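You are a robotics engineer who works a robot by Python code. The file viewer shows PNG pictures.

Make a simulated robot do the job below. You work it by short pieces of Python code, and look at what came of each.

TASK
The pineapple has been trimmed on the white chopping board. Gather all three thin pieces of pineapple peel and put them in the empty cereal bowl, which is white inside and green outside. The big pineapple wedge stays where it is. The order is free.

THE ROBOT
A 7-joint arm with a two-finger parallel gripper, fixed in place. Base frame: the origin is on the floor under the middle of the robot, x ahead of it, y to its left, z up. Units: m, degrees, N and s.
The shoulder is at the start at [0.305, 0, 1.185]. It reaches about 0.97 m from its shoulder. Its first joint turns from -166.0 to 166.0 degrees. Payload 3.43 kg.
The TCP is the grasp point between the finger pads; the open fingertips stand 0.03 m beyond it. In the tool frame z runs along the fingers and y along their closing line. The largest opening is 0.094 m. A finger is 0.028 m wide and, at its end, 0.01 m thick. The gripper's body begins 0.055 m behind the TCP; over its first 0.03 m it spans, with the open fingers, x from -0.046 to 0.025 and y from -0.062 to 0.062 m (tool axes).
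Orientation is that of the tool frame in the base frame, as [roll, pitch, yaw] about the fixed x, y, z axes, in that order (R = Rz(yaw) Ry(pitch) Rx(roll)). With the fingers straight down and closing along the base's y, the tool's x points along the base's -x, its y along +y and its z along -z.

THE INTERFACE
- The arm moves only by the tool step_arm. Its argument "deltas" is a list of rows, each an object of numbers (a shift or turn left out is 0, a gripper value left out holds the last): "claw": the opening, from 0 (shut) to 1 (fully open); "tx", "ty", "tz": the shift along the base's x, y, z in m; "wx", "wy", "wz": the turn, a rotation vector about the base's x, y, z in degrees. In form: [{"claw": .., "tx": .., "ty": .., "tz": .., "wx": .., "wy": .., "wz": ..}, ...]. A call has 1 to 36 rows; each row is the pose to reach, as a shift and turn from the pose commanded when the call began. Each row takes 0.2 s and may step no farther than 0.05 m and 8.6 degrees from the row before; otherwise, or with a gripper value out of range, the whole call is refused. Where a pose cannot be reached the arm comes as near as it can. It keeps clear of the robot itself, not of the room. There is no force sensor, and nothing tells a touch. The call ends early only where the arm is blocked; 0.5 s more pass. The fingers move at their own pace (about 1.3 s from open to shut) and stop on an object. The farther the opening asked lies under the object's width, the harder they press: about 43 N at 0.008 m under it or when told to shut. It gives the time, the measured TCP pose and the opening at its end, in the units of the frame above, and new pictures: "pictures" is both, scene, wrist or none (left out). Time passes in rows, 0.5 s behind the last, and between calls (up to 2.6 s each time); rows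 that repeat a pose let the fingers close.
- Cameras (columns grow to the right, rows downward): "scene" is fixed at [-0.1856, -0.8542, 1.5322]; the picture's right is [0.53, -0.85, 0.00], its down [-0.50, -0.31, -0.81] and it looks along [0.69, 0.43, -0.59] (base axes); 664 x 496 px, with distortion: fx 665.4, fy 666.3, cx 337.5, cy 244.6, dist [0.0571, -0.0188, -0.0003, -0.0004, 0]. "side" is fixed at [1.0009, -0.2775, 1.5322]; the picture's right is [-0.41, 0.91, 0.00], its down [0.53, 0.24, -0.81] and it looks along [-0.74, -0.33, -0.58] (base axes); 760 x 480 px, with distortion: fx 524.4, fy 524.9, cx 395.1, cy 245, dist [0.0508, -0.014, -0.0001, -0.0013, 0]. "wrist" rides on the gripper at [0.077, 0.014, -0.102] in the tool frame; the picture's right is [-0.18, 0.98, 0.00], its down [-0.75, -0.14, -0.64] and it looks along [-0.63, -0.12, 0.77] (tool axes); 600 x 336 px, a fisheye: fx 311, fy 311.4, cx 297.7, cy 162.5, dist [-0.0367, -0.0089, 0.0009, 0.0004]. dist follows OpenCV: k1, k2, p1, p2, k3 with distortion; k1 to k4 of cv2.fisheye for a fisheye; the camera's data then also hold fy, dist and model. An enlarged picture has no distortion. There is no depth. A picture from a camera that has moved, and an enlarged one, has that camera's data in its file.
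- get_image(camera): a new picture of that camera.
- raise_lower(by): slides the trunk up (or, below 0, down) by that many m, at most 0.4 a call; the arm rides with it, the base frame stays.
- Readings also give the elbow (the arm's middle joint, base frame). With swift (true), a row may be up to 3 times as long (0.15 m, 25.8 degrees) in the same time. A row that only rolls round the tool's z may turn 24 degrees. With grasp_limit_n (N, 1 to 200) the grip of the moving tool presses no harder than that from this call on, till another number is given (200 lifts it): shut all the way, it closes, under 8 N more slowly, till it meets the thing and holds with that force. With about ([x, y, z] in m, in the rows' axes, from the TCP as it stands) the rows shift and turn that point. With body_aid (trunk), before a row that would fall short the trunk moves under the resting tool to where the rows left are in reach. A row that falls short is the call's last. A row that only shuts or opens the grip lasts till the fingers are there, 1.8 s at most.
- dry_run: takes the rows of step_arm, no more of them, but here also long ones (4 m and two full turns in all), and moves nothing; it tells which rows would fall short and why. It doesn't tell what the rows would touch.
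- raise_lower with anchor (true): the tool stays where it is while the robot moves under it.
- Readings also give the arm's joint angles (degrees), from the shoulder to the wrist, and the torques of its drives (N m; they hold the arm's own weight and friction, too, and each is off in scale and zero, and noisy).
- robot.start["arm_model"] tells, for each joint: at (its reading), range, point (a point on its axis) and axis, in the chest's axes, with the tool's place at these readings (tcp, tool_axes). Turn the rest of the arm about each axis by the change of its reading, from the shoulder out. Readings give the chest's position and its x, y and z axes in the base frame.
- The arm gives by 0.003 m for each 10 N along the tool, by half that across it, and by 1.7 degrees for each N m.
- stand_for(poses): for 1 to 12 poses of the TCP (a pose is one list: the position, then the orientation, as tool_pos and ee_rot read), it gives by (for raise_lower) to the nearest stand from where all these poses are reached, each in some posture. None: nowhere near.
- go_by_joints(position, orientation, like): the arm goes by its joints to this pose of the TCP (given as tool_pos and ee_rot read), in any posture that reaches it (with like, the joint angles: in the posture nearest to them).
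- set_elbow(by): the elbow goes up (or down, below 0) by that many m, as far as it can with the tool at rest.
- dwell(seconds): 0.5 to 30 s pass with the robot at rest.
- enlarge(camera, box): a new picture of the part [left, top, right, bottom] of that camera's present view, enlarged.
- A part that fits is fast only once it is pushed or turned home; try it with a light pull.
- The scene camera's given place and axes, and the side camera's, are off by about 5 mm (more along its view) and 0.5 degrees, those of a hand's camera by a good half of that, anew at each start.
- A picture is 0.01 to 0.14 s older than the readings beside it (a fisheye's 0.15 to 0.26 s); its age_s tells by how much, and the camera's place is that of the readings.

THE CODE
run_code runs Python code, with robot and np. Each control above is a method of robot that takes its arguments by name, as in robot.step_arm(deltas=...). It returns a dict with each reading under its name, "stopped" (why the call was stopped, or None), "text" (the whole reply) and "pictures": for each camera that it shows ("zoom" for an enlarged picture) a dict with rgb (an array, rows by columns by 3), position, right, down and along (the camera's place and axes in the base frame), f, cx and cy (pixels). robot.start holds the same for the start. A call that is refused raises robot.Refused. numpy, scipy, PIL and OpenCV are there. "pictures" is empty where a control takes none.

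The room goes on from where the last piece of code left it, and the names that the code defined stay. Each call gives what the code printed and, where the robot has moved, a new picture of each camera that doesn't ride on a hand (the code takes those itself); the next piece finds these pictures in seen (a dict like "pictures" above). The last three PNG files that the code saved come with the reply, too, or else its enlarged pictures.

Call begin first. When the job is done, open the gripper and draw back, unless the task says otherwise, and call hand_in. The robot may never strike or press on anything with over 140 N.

Request:
begin()

```text
The code runs in /workdir/runs/start0.
time_s: 0.0
tool_pos: [0.216, -0.455, 1.2249]
ee_rot: [-179.9, -0.2, 179.9]
finger_gap: 0.0939
joint angles: [46.9, 114.3, 73.1, 105.2, 61.9, 98.5, 22.1]
joint torques: [-0.59, 18.55, -9.45, -4.6, 0.06, -0.21, 0.06]
elbow: [0.5247, -0.2909, 1.3593]
trunk travel left (down, up): [-0.3, 0.19]
chest position: [0.3066, 0.0, 1.1839]
chest axes: [[1.0, 0.0002, -0.0012], [-0.0002, 1.0, 0.0008], [0.0012, -0.0008, 1.0]]
at 0 s; pictures: scene, side
```

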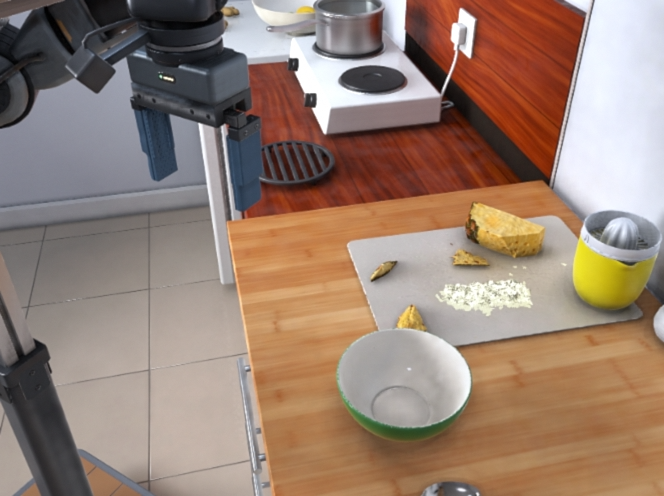

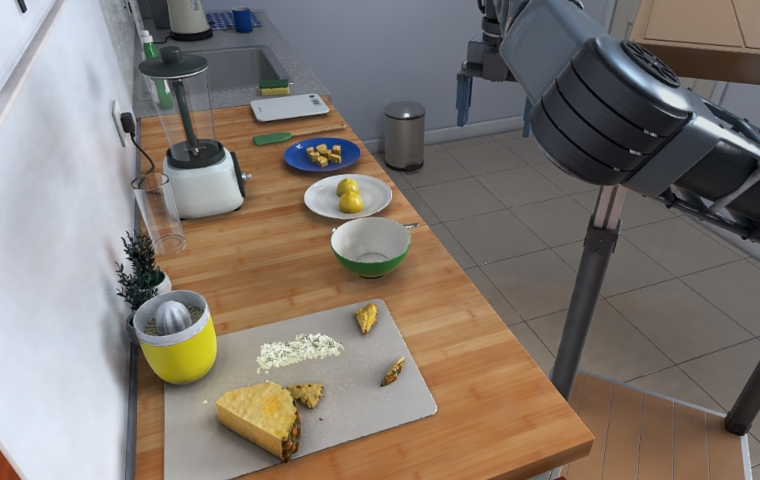

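```python
print(robot.start.keys())
print(robot.start['arm_model'])
for k,v in robot.start['pictures'].items():
    print(k,{a:b for a,b in v.items() if a!='rgb'})
z1=robot.enlarge(camera='scene',box=[330,180,570,360])
z2=robot.enlarge(camera='side',box=[200,280,440,470])
w=robot.get_image(camera='wrist')
from PIL import Image
Image.fromarray(z1['pictures']['zoom']['rgb']).save('z1.png')
Image.fromarray(z2['pictures']['zoom']['rgb']).save('z2.png')
Image.fromarray(w['pictures']['wrist']['rgb']).save('w.png')
print(z1['text']); print({a:b for a,b in z1['pictures']['zoom'].items() if a!='rgb'})
print({a:b for a,b in w['pictures']['wrist'].items() if a!='rgb'})
```

```text
dict_keys(['stopped', 'text', 'time_s', 'tool_pos', 'ee_rot', 'finger_gap', 'joint angles', 'joint torques', 'elbow', 'trunk travel left (down, up)', 'chest position', 'chest axes', 'pictures', 'arm_model'])
{'at': [46.93, 114.26, 73.14, 105.17, 61.91, 98.46, 22.13], 'range': [[-164.0, 164.0], [-84.0, 124.0], [-147.0, 147.0], [2.0, 147.0], [-164.0, 164.0], [-115.0, 115.0], [-172.0, 172.0]], 'point': [[-0.0015, 0.001, 0.1012], [-0.0014, 0.0009, 0.0012], [0.0738, -0.0795, 0.051], [0.2187, -0.2893, 0.1775], [0.1295, -0.3628, 0.2125], [-0.0931, -0.4532, 0.2482], [-0.0931, -0.4533, 0.1782]], 'axis': [[0.0012, -0.0008, -1.0], [-0.7305, -0.6829, -0.0003], [0.6222, -0.6657, 0.4121], [0.0576, -0.486, -0.872], [-0.9163, -0.3724, 0.147], [0.3767, -0.9263, 0.0012], [0.0006, -0.0011, -1.0]], 'slides': [False, False, False, False, False, False, False], 'tcp': [-0.093, -0.4535, 0.0432], 'tool_axes': [[-1.0, 0.0, -0.0006], [0.0, 1.0, -0.0011], [0.0006, -0.0011, -1.0]]}
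scene {'position': array([-0.1856, -0.8542,  1.5322]), 'right': array([ 0.5299, -0.848 ,  0.    ]), 'down': array([-0.4965, -0.3103, -0.8107]), 'along': array([ 0.6875,  0.4296, -0.5855]), 'f': 665.4, 'cx': 337.5, 'cy': 244.6, 'fy': 666.3, 'dist': array([ 0.0571, -0.0188, -0.0003, -0.0004,  0.    ]), 'model': 'radial', 'age_s': 0.065}
wrist {'position': array([ 0.1388, -0.4407,  1.3276]), 'right': array([ 1.852e-01,  9.827e-01, -2.000e-04]), 'down': array([ 0.754 , -0.142 ,  0.6414]), 'along': array([ 0.6302, -0.1189, -0.7672]), 'f': 311.0, 'cx': 297.7, 'cy': 162.5, 'fy': 311.4, 'dist': array([-0.0367, -0.0089,  0.0009,  0.0004]), 'model': 'fisheye', 'age_s': 0.211}
side {'position': array([ 1.0009, -0.2775,  1.5322]), 'right': array([-0.4084,  0.9128,  0.    ]), 'down': array([ 0.5294,  0.2368, -0.8146]), 'along': array([-0.7436, -0.3327, -0.58  ]), 'f': 524.4, 'cx': 395.1, 'cy': 245.0, 'fy': 524.9, 'dist': array([ 0.0508, -0.014 , -0.0001, -0.0013,  0.    ]), 'model': 'radial', 'age_s': 0.108}
2.77 times; it has an f, cx and cy of its own
{'position': array([-0.1856, -0.8542,  1.5322]), 'right': array([ 0.5299, -0.848 ,  0.    ]), 'down': array([-0.4965, -0.3103, -0.8107]), 'along': array([ 0.6875,  0.4296, -0.5855]), 'f': 1845.6, 'cx': 21.8, 'cy': 178.8, 'age_s': 0.065}
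{'position': array([ 0.1388, -0.4407,  1.3276]), 'right': array([ 1.852e-01,  9.827e-01, -2.000e-04]), 'down': array([ 0.754 , -0.142 ,  0.6414]), 'along': array([ 0.6302, -0.1189, -0.7672]), 'f': 311.0, 'cx': 297.7, 'cy': 162.5, 'fy': 311.4, 'dist': array([-0.0367, -0.0089,  0.0009,  0.0004]), 'model': 'fisheye', 'age_s': 0.211}
at 0 s; pictures: z1.png, z2.png, w.png
```

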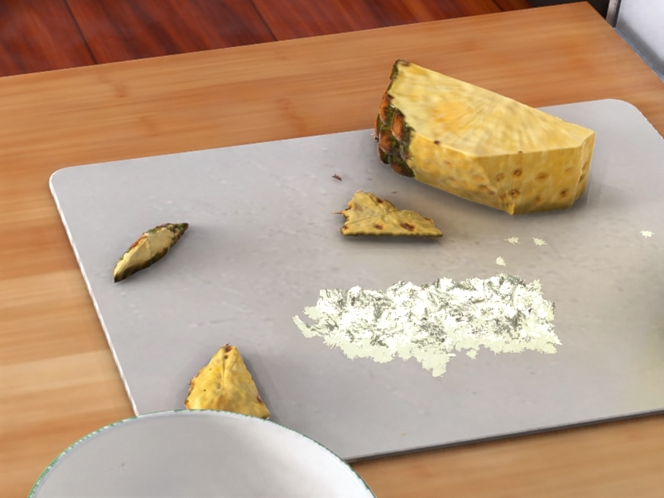

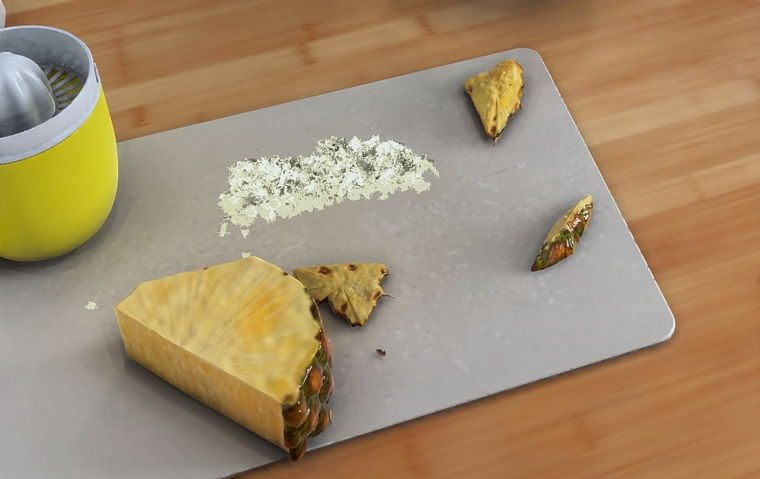

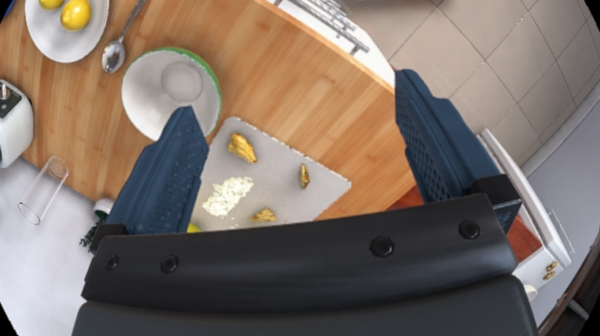

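```python
import cv2
from scipy.spatial.transform import Rotation as Rot
def ray(p,uv):
    uv=np.array(uv,float)
    K=np.array([[p['f'],0,p['cx']],[0,p.get('fy',p['f']),p['cy']],[0,0,1]])
    m=p.get('model')
    if m=='fisheye':
        xy=cv2.fisheye.undistortPoints(uv.reshape(1,1,2),K,np.array(p['dist']).reshape(4,1)).ravel()
    elif m=='radial':
        xy=cv2.undistortPoints(uv.reshape(1,1,2),K,np.array(p['dist'])).ravel()
    else:
        xy=np.array([(uv[0]-p['cx'])/p['f'],(uv[1]-p['cy'])/p.get('fy',p['f'])])
    d=np.array(p['along'])+xy[0]*np.array(p['right'])+xy[1]*np.array(p['down'])
    return np.array(p['position']),d/np.linalg.norm(d)
def proj(p,X):
    X=np.atleast_2d(np.array(X,float))-np.array(p['position'])
    C=np.stack([X@p['right'],X@p['down'],X@p['along']],1)
    K=np.array([[p['f'],0,p['cx']],[0,p.get('fy',p['f']),p['cy']],[0,0,1]])
    m=p.get('model')
    if m=='fisheye':
        return cv2.fisheye.projectPoints(C.reshape(-1,1,3),np.zeros(3),np.zeros(3),K,np.array(p['dist']).reshape(4,1))[0].reshape(-1,2)
    return cv2.projectPoints(C.reshape(-1,1,3),np.zeros(3),np.zeros(3),K,np.array(p['dist']) if m=='radial' else None)[0].reshape(-1,2)
def tri(*obs):
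    A=np.zeros((3,3));b=np.zeros(3);rs=[ray(p,uv) for p,uv in obs]
    for o,d in rs:
        M=np.eye(3)-np.outer(d,d);A+=M;b+=M@o
    X=np.linalg.solve(A,b)
    return X.round(4),[round(float(np.linalg.norm(np.cross(X-o,d))),4) for o,d in rs]
def onz(p,uv,z):
    o,d=ray(p,uv);return (o+d*(z-o[2])/d[2]).round(4)
Z1=z1['pictures']['zoom'];Z2=z2['pictures']['zoom'];W0=w['pictures']['wrist']
S0=robot.start['pictures']['scene'];D0=robot.start['pictures']['side']
print('board corner',tri((Z1,(52,174)),(Z2,(673,336))))
print('peelA tip1',tri((Z1,(114,281)),(Z2,(591,196))))
print('peelA tip2',tri((Z1,(188,225)),(Z2,(531,269))))
print('peelB tip',tri((Z1,(228,346)),(Z2,(496,141))))
print('peelC t1',tri((Z1,(442,235)),(Z2,(294,271))))
print('peelC t2',tri((Z1,(341,232)),(Z2,(387,267))))
print('peelC t3',tri((Z1,(358,192)),(Z2,(361,325))))
print('speck',tri((Z1,(337,178)),(Z2,(381,352))))
print('crumb',tri((Z1,(647,234)),(Z2,(91,305))))
print('table corner',tri((S0,(228,222)),(D0,(594,438))))
print('wedge',tri((Z1,(594,131)),(Z2,(116,307))))
print('bowl',tri((S0,(404,378)),(D0,(371,239))))
```

```text
board corner (array([ 0.5533, -0.4139,  0.9144]), [0.0009, 0.0009])
peelA tip1 (array([ 0.4821, -0.4946,  0.9192]), [0.0003, 0.0003])
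peelA tip2 (array([ 0.5468, -0.5044,  0.9184]), [0.0002, 0.0002])
peelB tip (array([ 0.4656, -0.5688,  0.9204]), [0.0007, 0.0007])
peelC t1 (array([ 0.6066, -0.6268,  0.9223]), [0.0006, 0.0006])
peelC t2 (array([ 0.5816, -0.5795,  0.9215]), [0.0001, 0.0001])
peelC t3 (array([ 0.6217, -0.5723,  0.9208]), [0.0003, 0.0003])
speck (array([ 0.6309, -0.555 ,  0.9181]), [0.0003, 0.0003])
crumb (array([ 0.6709, -0.7197,  0.9188]), [0.0009, 0.0009])
table corner (array([ 0.5014, -0.2095,  0.9111]), [0.0001, 0.0001])
wedge (array([ 0.6891, -0.6767,  0.9606]), [0.0008, 0.0008])
bowl (array([ 0.2904, -0.6442,  0.9774]), [0.0001, 0.0001])
at 0 s; pictures: none, as the robot has not moved
```

```python
def sv(p,name,scale=1):
    im=Image.fromarray(p['rgb'])
    if scale!=1: im=im.resize((int(im.width*scale),int(im.height*scale)),Image.LANCZOS)
    im.save(name)
def zoomat(cam,X,half=45):
    p=S0 if cam=='scene' else D0
    u,v=proj(p,X)[0]
    h,wd=p['rgb'].shape[:2]
    hw=half*wd/h
    box=[int(max(0,u-hw)),int(max(0,v-half)),int(min(wd,u+hw)),int(min(h,v+half))]
    return robot.enlarge(camera=cam,box=box)['pictures']['zoom']
def side_by_side(ps,name):
    H=max(p['rgb'].shape[0] for p in ps)
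    ims=[np.pad(p['rgb'],((0,H-p['rgb'].shape[0]),(0,0),(0,0))) for p in ps]
    Image.fromarray(np.concatenate(ims,1)).save(name)
PA=np.array([.515,-.5,.925]);PB=np.array([.44,-.58,.925]);PC=np.array([.603,-.593,.925])
ZZ={}
for n,P in (('A',PA),('B',PB),('C',PC)):
    ZZ[n]=[zoomat('scene',P,41),zoomat('side',P,40)]
    side_by_side(ZZ[n],n+'.png')
```

```text
at 0 s; pictures: A.png, B.png, C.png
```

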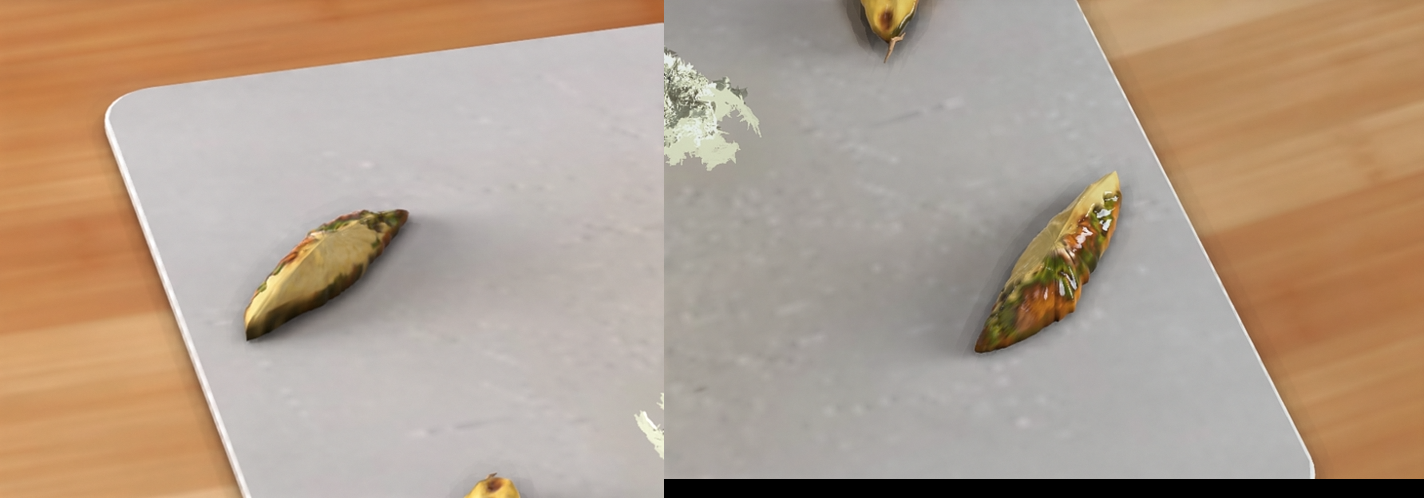

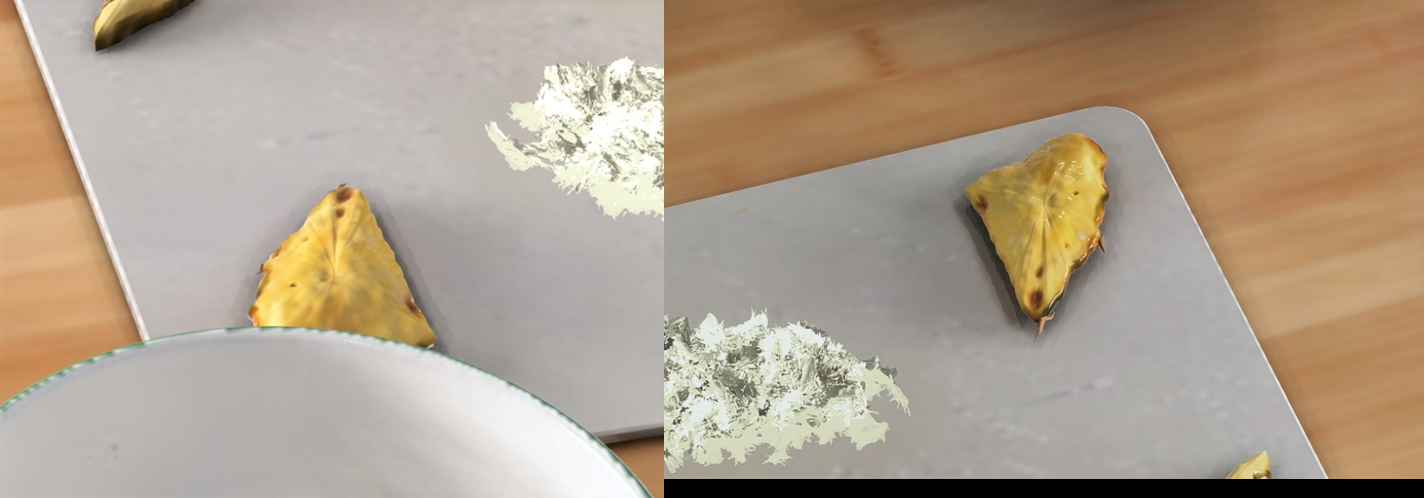

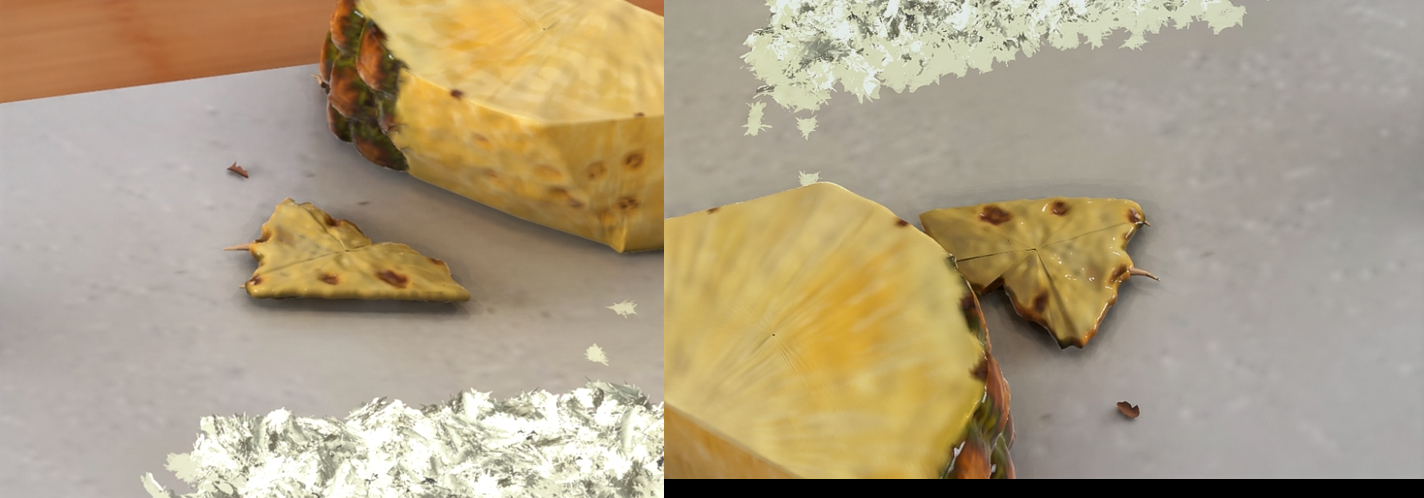

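```python
def T2(n,a,b): return tri((ZZ[n][0],a),(ZZ[n][1],(b[0]-664,b[1])))
print('A tips',T2('A',(248,338),(1115,172)),T2('A',(408,213),(977,351)))
print('A ridge',T2('A',(310,236),(1062,243)))
print('B eye',T2('B',(343,195),(1035,298)),T2('B',(341,212),(1039,272)),T2('B',(411,306),(981,203)),T2('B',(293,285),(1076,193)),T2('B',(333,277),(1044,204)))
print('B corner',T2('B',(434,343),(966,190)),T2('B',(260,271),(1103,249)))
for uv in [(1035,320),(1000,255),(966,190),(990,170),(1025,160),(1050,140),(1075,134),(1095,141),(1106,160),(1108,195),(1098,240),(1065,280)]:
    print('B out',uv,onz(ZZ['B'][1],(uv[0]-664,uv[1]),0.925))
print('C eyes',T2('C',(392,278),(993,214)),T2('C',(328,278),(1059,208)),T2('C',(344,250),(1036,250)),T2('C',(253,283),(1135,215)),T2('C',(330,221),(1040,302)),T2('C',(225,249),(1159,279)))
for uv in [(247,292),(360,296),(469,296),(445,263),(405,244),(375,243),(350,222),(290,200),(265,225),(252,250),(258,265)]:
    print('C out',uv,onz(ZZ['C'][0],uv,0.923))
print('wedge eye',T2('C',(456,94),(902,223)),T2('C',(639,115),(713,210)),T2('C',(545,29),(773,335)))
for uv in [(330,130),(360,155),(405,170),(500,210),(622,250),(660,250)]:
    print('wedge base',uv,onz(ZZ['C'][0],uv,0.918))
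for uv in [(365,20),(402,68),(456,94),(545,124),(660,114)]:
    print('wedge top',uv,onz(ZZ['C'][0],uv,0.960))
# bowl rim
rimS=[(337,372),(347,348),(372,332),(400,328),(435,335),(462,355),(471,382),(462,408),(435,425),(405,428),(370,418),(345,397)]
rimD=[(331,240),(340,225),(370,216),(400,222),(411,238),(403,254),(372,262),(342,256)]
for z in (0.97,0.975,0.98,0.985):
    out=[]
    for p,r in ((S0,rimS),(D0,rimD)):
        P=np.array([onz(p,uv,z)[:2] for uv in r]);A=np.c_[2*P,np.ones(len(P))];s=np.linalg.lstsq(A,(P**2).sum(1),rcond=None)[0]
        out.append((s[:2].round(4),round(np.sqrt(s[2]+s[:2]@s[:2]),4)))
    print(z,out)
print('juicer top',tri((S0,(622,218)),(D0,(171,303))))
```

```text
A tips (array([ 0.4815, -0.4954,  0.9195]), [0.0003, 0.0003]) (array([ 0.5476, -0.5039,  0.9182]), [0.0, 0.0])
A ridge (array([ 0.5153, -0.4944,  0.928 ]), [0.0011, 0.0011])
B eye (array([ 0.4601, -0.5724,  0.9242]), [0.0004, 0.0004]) (array([ 0.4525, -0.5752,  0.9261]), [0.0001, 0.0001]) (array([ 0.4337, -0.6025,  0.9253]), [0.0005, 0.0005]) (array([ 0.4225, -0.5785,  0.9286]), [0.0003, 0.0003]) (array([ 0.4298, -0.5848,  0.9283]), [0.0003, 0.0003])
B corner (array([ 0.4283, -0.6106,  0.9225]), [0.0002, 0.0002]) (array([ 0.4315, -0.5661,  0.9199]), [0.0002, 0.0002])
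B out (1035, 320) [ 0.4683 -0.5687  0.925 ]
B out (1000, 255) [ 0.45   -0.5887  0.925 ]
B out (966, 190) [ 0.4307 -0.6094  0.925 ]
B out (990, 170) [ 0.4205 -0.6071  0.925 ]
B out (1025, 160) [ 0.4127 -0.5999  0.925 ]
B out (1050, 140) [ 0.4022 -0.5972  0.925 ]
B out (1075, 134) [ 0.397  -0.5918  0.925 ]
B out (1095, 141) [ 0.3973 -0.5852  0.925 ]
B out (1106, 160) [ 0.4033 -0.5788  0.925 ]
B out (1108, 195) [ 0.4162 -0.572   0.925 ]
B out (1098, 240) [ 0.4337 -0.5667  0.925 ]
B out (1065, 280) [ 0.4514 -0.5681  0.925 ]
C eyes (array([ 0.6007, -0.6095,  0.9251]), [0.0001, 0.0001]) (array([ 0.5925, -0.5961,  0.9249]), [0.0001, 0.0001]) (array([ 0.6054, -0.5947,  0.9248]), [0.0, 0.0]) (array([ 0.5847, -0.5798,  0.9218]), [0.0002, 0.0002]) (array([ 0.617 , -0.5863,  0.9233]), [0.0001, 0.0001]) (array([ 0.5972, -0.5665,  0.9191]), [0.0002, 0.0002])
C out (247, 292) [ 0.579  -0.5804  0.923 ]
C out (360, 296) [ 0.5923 -0.6047  0.923 ]
C out (469, 296) [ 0.6065 -0.6276  0.923 ]
C out (445, 263) [ 0.6161 -0.6174  0.923 ]
C out (405, 244) [ 0.6183 -0.6059  0.923 ]
C out (375, 243) [ 0.6147 -0.5994  0.923 ]
C out (350, 222) [ 0.6196 -0.5906  0.923 ]
C out (290, 200) [ 0.6203 -0.5739  0.923 ]
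C out (265, 225) [ 0.607  -0.5728  0.923 ]
C out (252, 250) [ 0.5956 -0.5744  0.923 ]
C out (258, 265) [ 0.5906 -0.5782  0.923 ]
wedge eye (array([ 0.6343, -0.6079,  0.9601]), [0.0, 0.0]) (array([ 0.649 , -0.6494,  0.9604]), [0.0004, 0.0004]) (array([ 0.6721, -0.6162,  0.961 ]), [0.0005, 0.0005])
wedge base (330, 130) [ 0.6614 -0.5679  0.918 ]
wedge base (360, 155) [ 0.655 -0.579  0.918]
wedge base (405, 170) [ 0.655  -0.5916  0.918 ]
wedge base (500, 210) [ 0.6514 -0.619   0.918 ]
wedge base (622, 250) [ 0.6516 -0.6514  0.918 ]
wedge base (660, 250) [ 0.6567 -0.6596  0.918 ]
wedge top (365, 20) [ 0.6536 -0.5757  0.96  ]
wedge top (402, 68) [ 0.6382 -0.5921  0.96  ]
wedge top (456, 94) [ 0.6346 -0.6079  0.96  ]
wedge top (545, 124) [ 0.6339 -0.6313  0.96  ]
wedge top (660, 114) [ 0.6531 -0.6538  0.96  ]
0.97 [(array([ 0.3025, -0.6383]), np.float64(0.0758)), (array([ 0.2767, -0.6503]), np.float64(0.0764))]
0.975 [(array([ 0.2982, -0.6402]), np.float64(0.0751)), (array([ 0.2832, -0.647 ]), np.float64(0.0757))]
0.98 [(array([ 0.2939, -0.6421]), np.float64(0.0745)), (array([ 0.2896, -0.6437]), np.float64(0.075))]
0.985 [(array([ 0.2895, -0.644 ]), np.float64(0.0738)), (array([ 0.296 , -0.6404]), np.float64(0.0743))]
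juicer top (array([ 0.6291, -0.781 ,  1.0473]), [0.0012, 0.0012])
at 0 s; pictures: none, as the robot has not moved
```

```python
state={'r':robot.start}
def Rdown(yaw): # closing line = base y turned by yaw
    return Rot.from_euler('z',yaw,degrees=True)*Rot.from_matrix(np.diag([-1.,1,-1]))
def cur():
    r=state['r'];return np.array(r['tool_pos']),Rot.from_euler('xyz',r['ee_rot'],degrees=True)
cmd={'p':cur()[0],'R':cur()[1]}
def rows_to(p,R=None,step=0.03,astep=6,claw=None,hold=0):
    p0,R0=cmd['p'],cmd['R']
    if R is None:R=R0
    d=np.array(p)-p0;rv=(R*R0.inv()).as_rotvec(degrees=True)
    n=max(1,int(np.ceil(max(np.linalg.norm(d)/step,np.linalg.norm(rv)/astep))))
    rows=[]
    for i in list(range(1,n+1))+[n]*hold:
        s=i/n
        row=dict(tx=float(d[0]*s),ty=float(d[1]*s),tz=float(d[2]*s),wx=float(rv[0]*s),wy=float(rv[1]*s),wz=float(rv[2]*s))
        if claw is not None: row['claw']=float(claw)
        rows.append(row)
    return rows,R
def show(r):
    print({k:r.get(k) for k in ('stopped','time_s','tool_pos','ee_rot','finger_gap','joint angles','joint torques','elbow')})
def mv(p,R=None,step=0.03,astep=6,claw=None,hold=0,**kw):
    rows,R=rows_to(p,R,step,astep,claw,hold)
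    r=robot.step_arm(deltas=rows,**kw);state['r']=r
    cmd['p']=np.array(p,float);cmd['R']=R
    show(r)
    if r['stopped'] or np.linalg.norm(np.array(r['tool_pos'])-cmd['p'])>0.004: print('!!',r['text'])
    return r
def grip(c,**kw):
    r=robot.step_arm(deltas=[{'claw':float(c)}],**kw);state['r']=r;show(r);return r
rows,_=rows_to([0.50,-0.50,1.05],Rdown(-7))
print(robot.dry_run(deltas=rows)['text'])
for P,y in (([.515,-.5,.948],-7),([.43,-.587,.948],20),([.603,-.6,.948],0),([.292,-.643,.98],0)):
    rows,_=rows_to(P,Rdown(y)); print(robot.dry_run(deltas=rows)['text'])
```

```text
every row is in reach
every row is in reach
every row is in reach
every row is in reach
every row is in reach
at 0 s; pictures: scene, side
```

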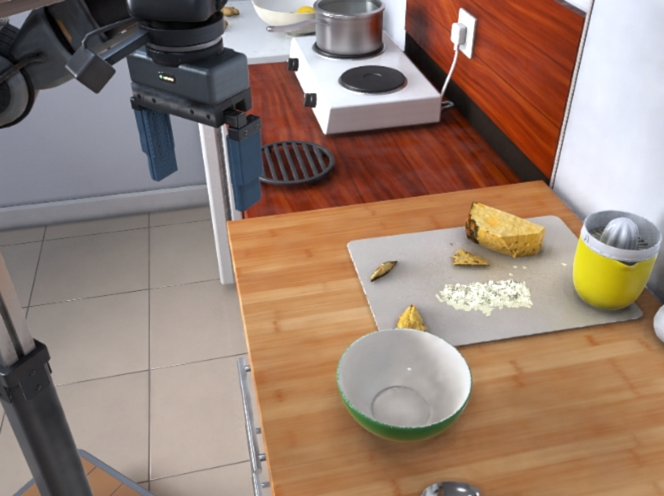

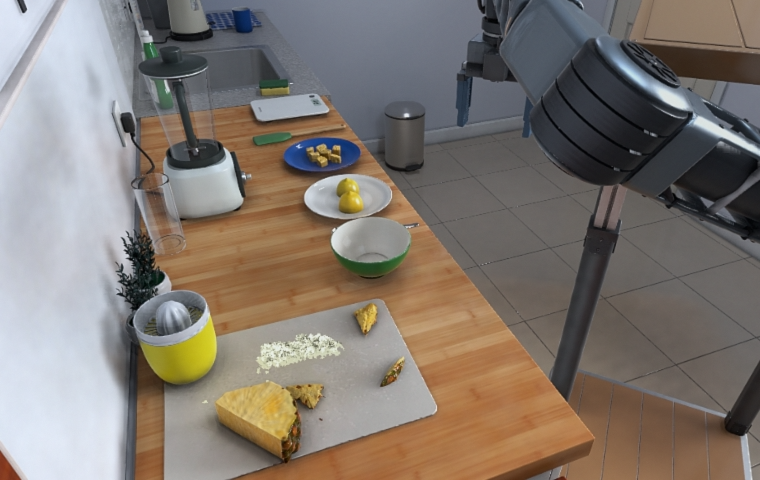

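```python
mv([0.40,-0.48,1.15],Rdown(-4))
r=mv([0.515,-0.499,1.02],Rdown(-7),claw=0.5,pictures='wrist')
W1=r['pictures']['wrist'];sv(W1,'w.png',2)
```

```text
{'stopped': None, 'time_s': 2.5, 'tool_pos': [0.3963, -0.4816, 1.1507], 'ee_rot': [179.9, -0.1, 176.2], 'finger_gap': 0.0939, 'joint angles': [28.1, 103.9, 76.2, 106.6, 72.5, 98.9, 46.1], 'joint torques': [-0.05, 20.64, -10.35, -3.68, 0.05, -0.11, 0.07], 'elbow': [0.6289, -0.2171, 1.293]}
!! time_s: 2.5
tool_pos: [0.3963, -0.4816, 1.1507]
ee_rot: [179.9, -0.1, 176.2]
finger_gap: 0.0939
joint angles: [28.1, 103.9, 76.2, 106.6, 72.5, 98.9, 46.1]
joint torques: [-0.05, 20.64, -10.35, -3.68, 0.05, -0.11, 0.07]
elbow: [0.6289, -0.2171, 1.293]
joints allow a turn about the tool's z of: [130.0, -120.0]
trunk travel left (down, up): [-0.3, 0.19]
chest position: [0.3068, 0.0, 1.1838]
chest axes: [[1.0, 0.0001, -0.0013], [-0.0001, 1.0, 0.0007], [0.0013, -0.0007, 1.0]]
{'stopped': None, 'time_s': 4.2, 'tool_pos': [0.5115, -0.4958, 1.0215], 'ee_rot': [-180.0, 0.2, 173.0], 'finger_gap': 0.047, 'joint angles': [20.1, 92.4, 86.3, 102.6, 87.0, 93.2, 64.2], 'joint torques': [-0.78, 22.91, -10.31, -1.39, 0.18, -0.19, 0.04], 'elbow': [0.6672, -0.1762, 1.2044]}
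!! time_s: 4.2
tool_pos: [0.5115, -0.4958, 1.0215]
ee_rot: [-180.0, 0.2, 173.0]
finger_gap: 0.047
joint angles: [20.1, 92.4, 86.3, 102.6, 87.0, 93.2, 64.2]
joint torques: [-0.78, 22.91, -10.31, -1.39, 0.18, -0.19, 0.04]
elbow: [0.6672, -0.1762, 1.2044]
joints allow a turn about the tool's z of: [100.0, -240.0]
trunk travel left (down, up): [-0.3, 0.19]
chest position: [0.3078, -0.0005, 1.186]
chest axes: [[1.0, -0.0001, -0.0015], [0.0001, 1.0, 0.0006], [0.0015, -0.0006, 1.0]]
at 4 s; pictures: scene, side, w.png
```

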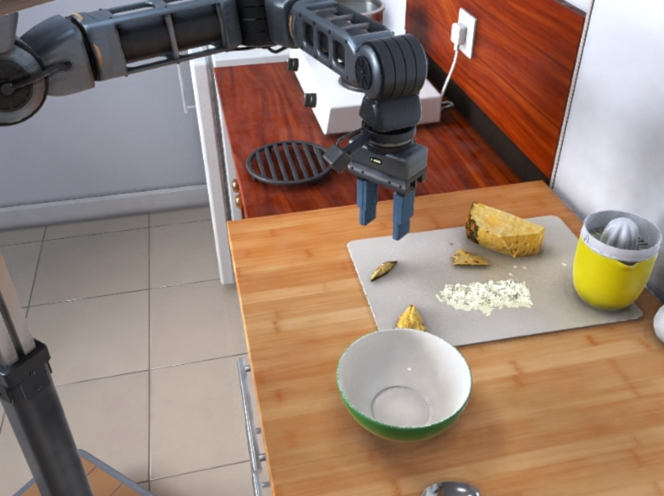

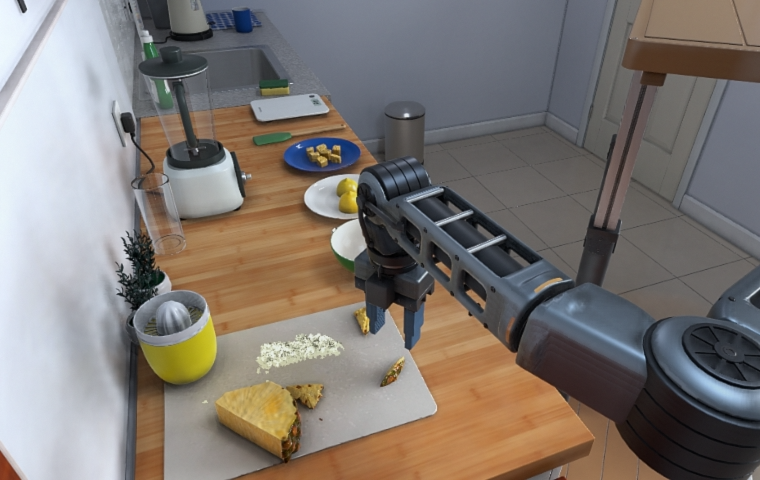

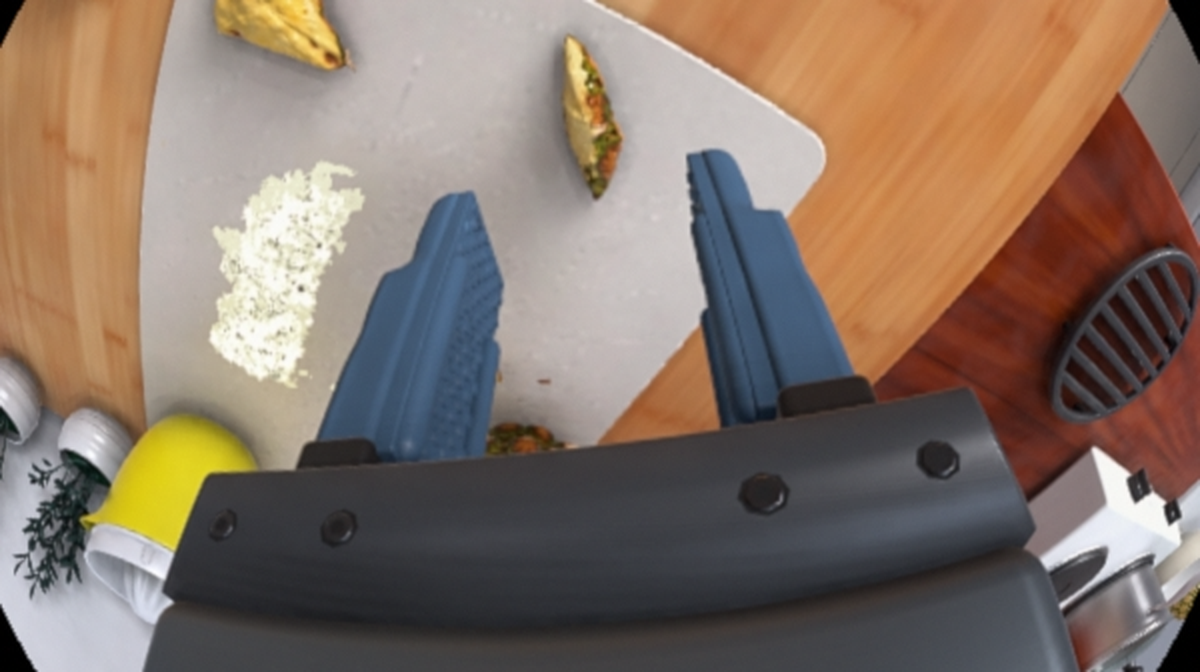

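```python
r=robot.dwell(seconds=1.0);state['r']=r;show(r)
from PIL import ImageDraw
def finger_pts(p=None,R=None,gap=None):
    if p is None:p,R=cur()
    if gap is None:gap=state['r']['finger_gap']
    out=[]
    for s in (1,-1):
        out.append(R.apply([[-.014,s*gap/2,.03],[.014,s*gap/2,.03],[.014,s*(gap/2+.01),.03],[-.014,s*(gap/2+.01),.03]])+p)
    return out
def overlay(p,polys,col=(255,0,0),scale=1):
    im=Image.fromarray(p['rgb'])
    if scale!=1: im=im.resize((int(im.width*scale),int(im.height*scale)),Image.LANCZOS)
    d=ImageDraw.Draw(im)
    for P in polys:
        uv=(proj(p,P)+.5)*scale-.5
        d.line([tuple(x) for x in uv]+[tuple(uv[0])],fill=col,width=1)
    return {'rgb':np.array(im)}
tip=cur()[0]+[0,0,-.02]
F=[zoomat('scene',tip,41),zoomat('side',tip,40)]
side_by_side([overlay(f,finger_pts()) for f in F],'f.png')
W1=robot.get_image(camera='wrist')['pictures']['wrist']
Apoly=np.array([[.4815,-.4954,.9195],[.5153,-.4944,.928],[.5476,-.5039,.9182]])
Image.fromarray(overlay(W1,finger_pts()+[Apoly],scale=2)['rgb']).save('w.png')
```

```text
{'stopped': None, 'time_s': 5.2, 'tool_pos': [0.5114, -0.4957, 1.0219], 'ee_rot': [-180.0, 0.3, 173.0], 'finger_gap': 0.047, 'joint angles': [20.1, 92.5, 86.2, 102.6, 87.0, 93.2, 64.1], 'joint torques': [-0.73, 22.31, -10.63, -1.58, 0.03, -0.14, 0.05], 'elbow': [0.6672, -0.1762, 1.2044]}
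at 5 s; pictures: scene, side, f.png, w.png
```

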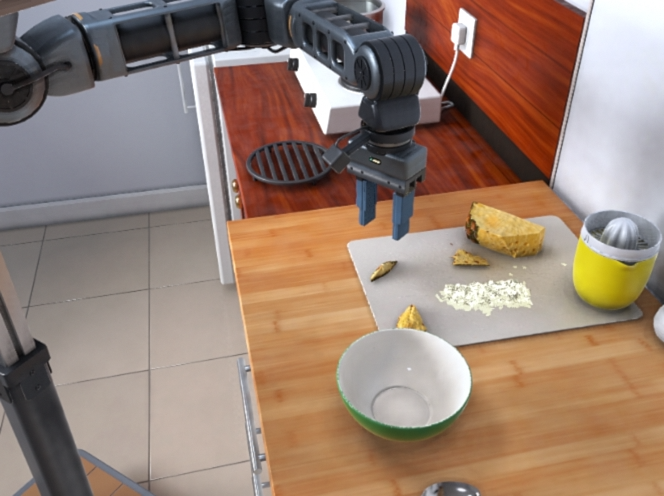

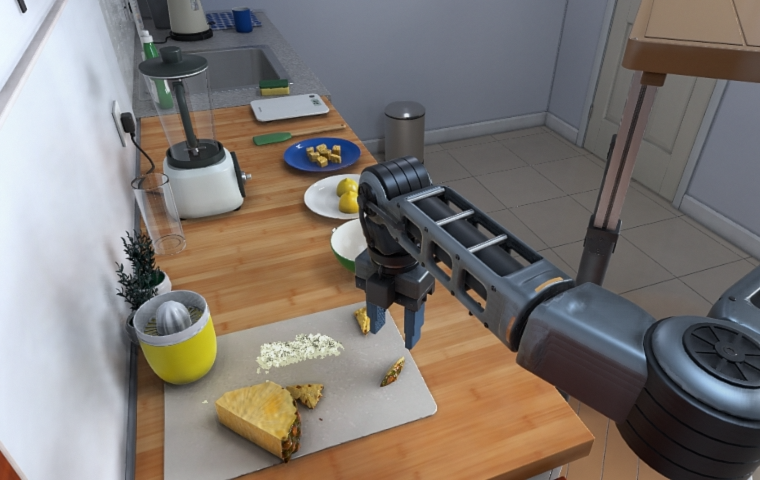

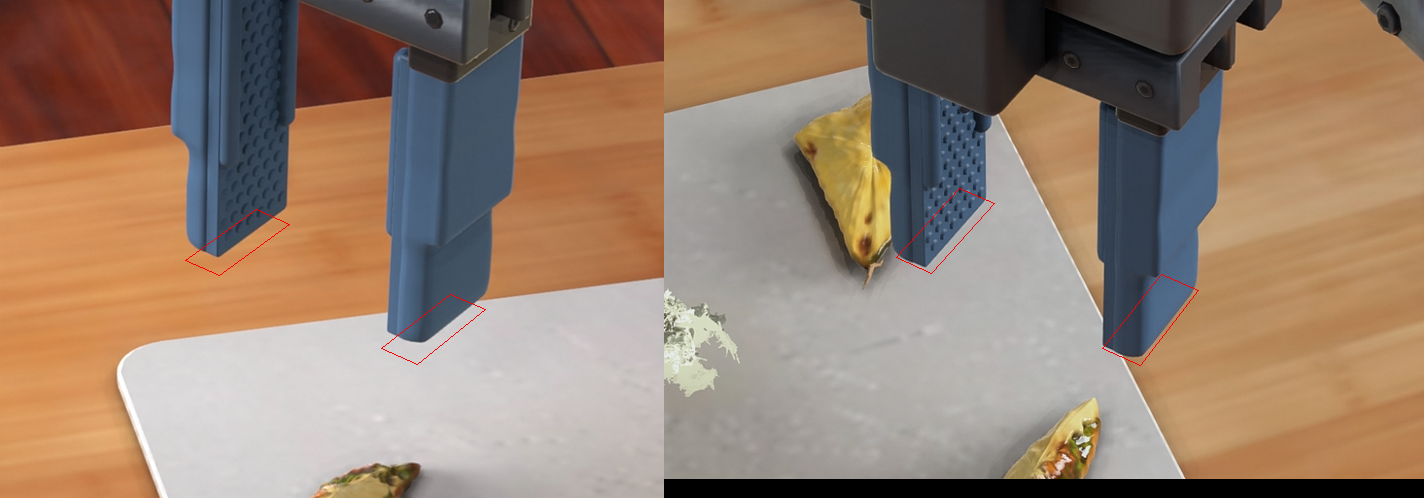

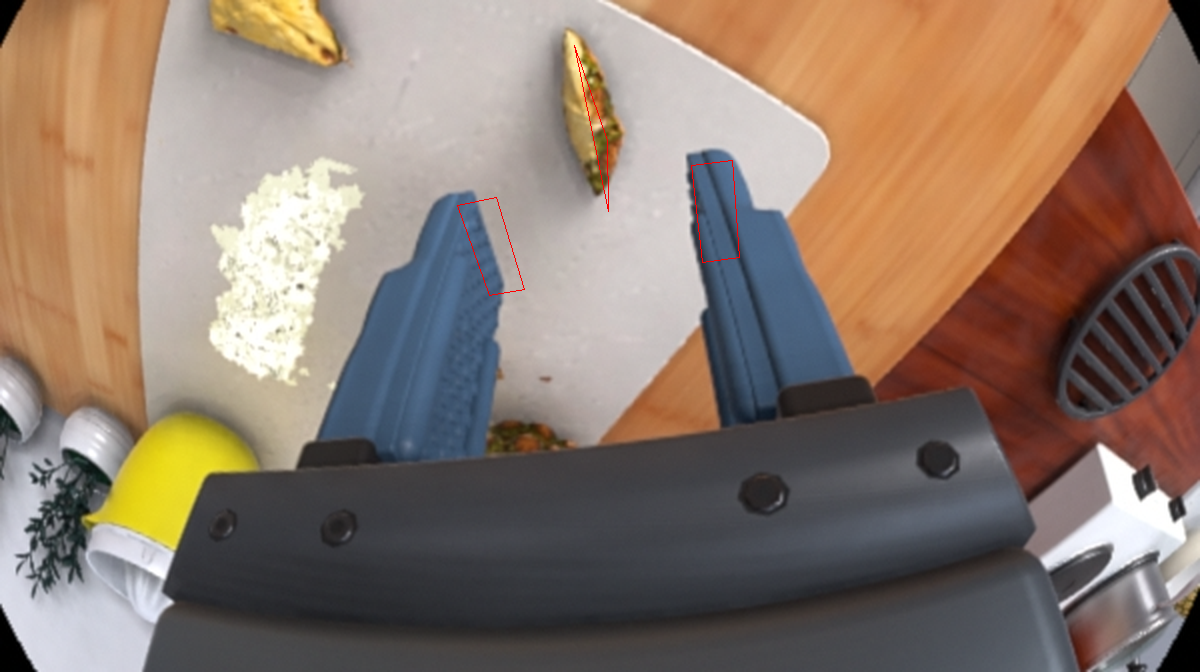

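```python
fp=finger_pts()
a=tri((F[0],(287,207)),(F[1],(1104-664,346)));print(a,fp[0][0],a[0]-fp[0][0])
b=tri((F[0],(388,331)),(F[1],(986-664,198)));print(b,fp[1][1],b[0]-fp[1][1])
# wrist view of things
for nm,uv,z in (('A1',(568,29),.9195),('A2',(598,195),.9182),('speck',(545,379),.918),('Beye',(326,55),.924)):
    print(nm,onz(W1,(uv[0]/2-.25,uv[1]/2-.25),z),onz(W1,(uv[0]/2-.25,uv[1]/2-.25),z-.004))
print(cmd['p'],cur()[0])
```

```text
(array([ 0.5301, -0.4727,  0.9953]), [0.0003, 0.0003]) [ 0.52831529 -0.47410046  0.99197371] [0.00178471 0.00140046 0.00332629]
(array([ 0.4972, -0.5179,  0.9955]), [0.0004, 0.0004]) [ 0.49479652 -0.51733783  0.99182711] [ 0.00240348 -0.00056217  0.00367289]
A1 [ 0.4755 -0.4955  0.9195] [ 0.4763 -0.4959  0.9155]
A2 [ 0.5395 -0.5054  0.9182] [ 0.5415 -0.506   0.9142]
speck [ 0.6238 -0.5579  0.918 ] [ 0.6275 -0.5596  0.914 ]
Beye [ 0.4512 -0.5754  0.924 ] [ 0.4516 -0.5775  0.92  ]
[ 0.515 -0.499  1.02 ] [ 0.5114 -0.4957  1.0219]
at 5 s; pictures: none, as the robot has not moved
```

```python
OFF=np.array([0.002,0.0004,0.0035])
def sync():
    cmd['p']=cur()[0]
def look(name='f.png',half=41,ov=True):
    tip=cur()[0]+[0,0,-.02]
    F=[zoomat('scene',tip,half),zoomat('side',tip,half)]
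    side_by_side(F,name)
    W=robot.get_image(camera='wrist')['pictures']['wrist'];sv(W,'w.png',2)
    return F,W
sync()
mv([0.512,-0.498,0.97],step=0.02,hold=1)
sync()
mv([0.512,-0.498,0.951],step=0.008,hold=1)
F,W=look()
```

```text
{'stopped': None, 'time_s': 6.8, 'tool_pos': [0.5118, -0.5001, 0.9694], 'ee_rot': [-180.0, 0.3, 173.0], 'finger_gap': 0.047, 'joint angles': [20.4, 89.0, 90.5, 102.1, 91.4, 89.8, 64.4], 'joint torques': [-0.19, 22.16, -10.64, -1.11, 0.13, -0.26, 0.08], 'elbow': [0.6708, -0.1778, 1.1771]}
{'stopped': None, 'time_s': 7.7, 'tool_pos': [0.5122, -0.4976, 0.9532], 'ee_rot': [-180.0, 0.3, 173.0], 'finger_gap': 0.047, 'joint angles': [20.1, 87.7, 92.0, 102.5, 92.9, 88.7, 64.3], 'joint torques': [-0.8, 22.59, -10.94, -0.37, 0.07, -0.27, 0.02], 'elbow': [0.6718, -0.1748, 1.1714]}
at 8 s; pictures: scene, side, f.png, w.png
```

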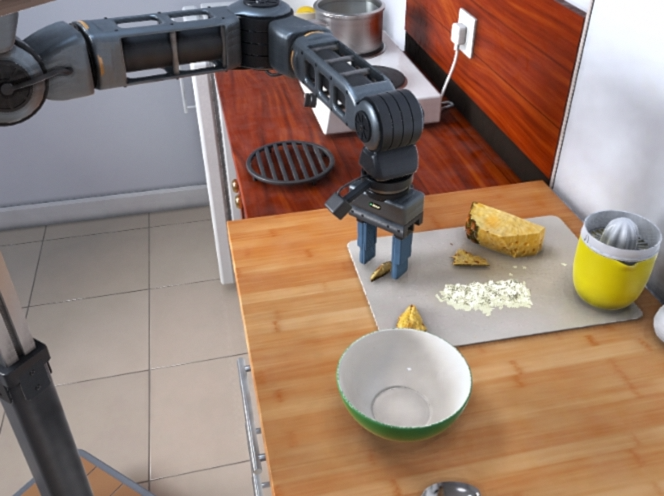

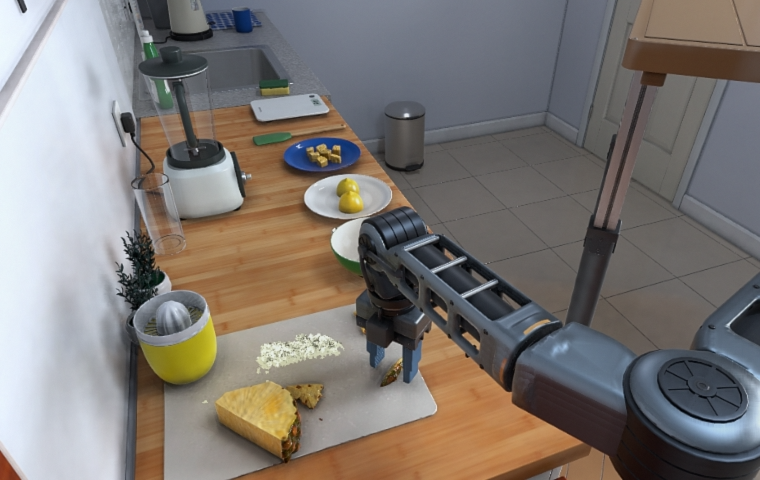

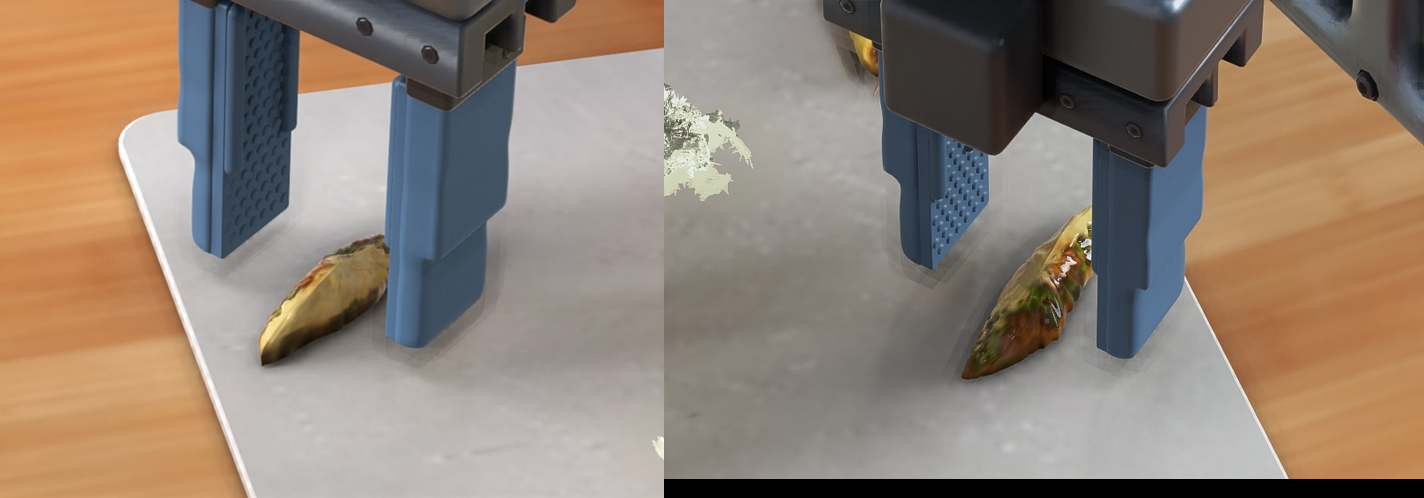

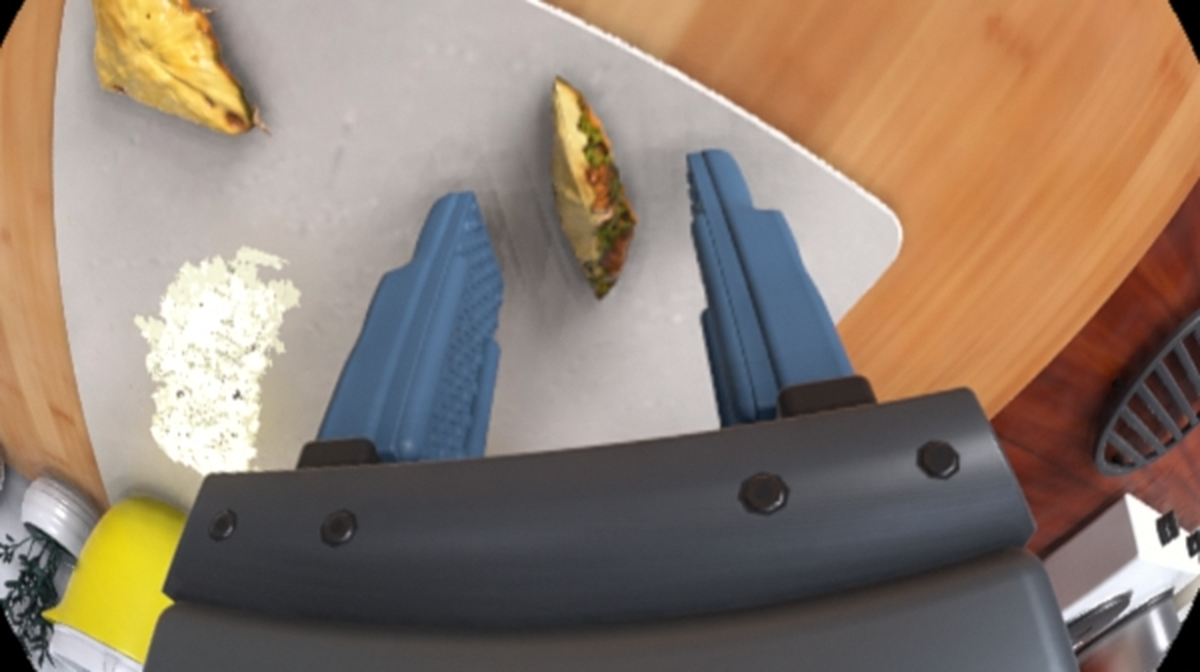

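```python
sync()
mv([0.512,-0.4972,0.945],step=0.004,hold=2)
F,W=look()
```

```text
{'stopped': None, 'time_s': 8.8, 'tool_pos': [0.5128, -0.4983, 0.9436], 'ee_rot': [-180.0, 0.3, 173.0], 'finger_gap': 0.0473, 'joint angles': [20.1, 87.2, 92.6, 102.2, 93.6, 88.1, 64.5], 'joint torques': [-0.31, 22.0, -10.85, -0.98, 0.09, -0.17, 0.04], 'elbow': [0.6681, -0.1726, 1.1646]}
at 9 s; pictures: scene, side, f.png, w.png
```

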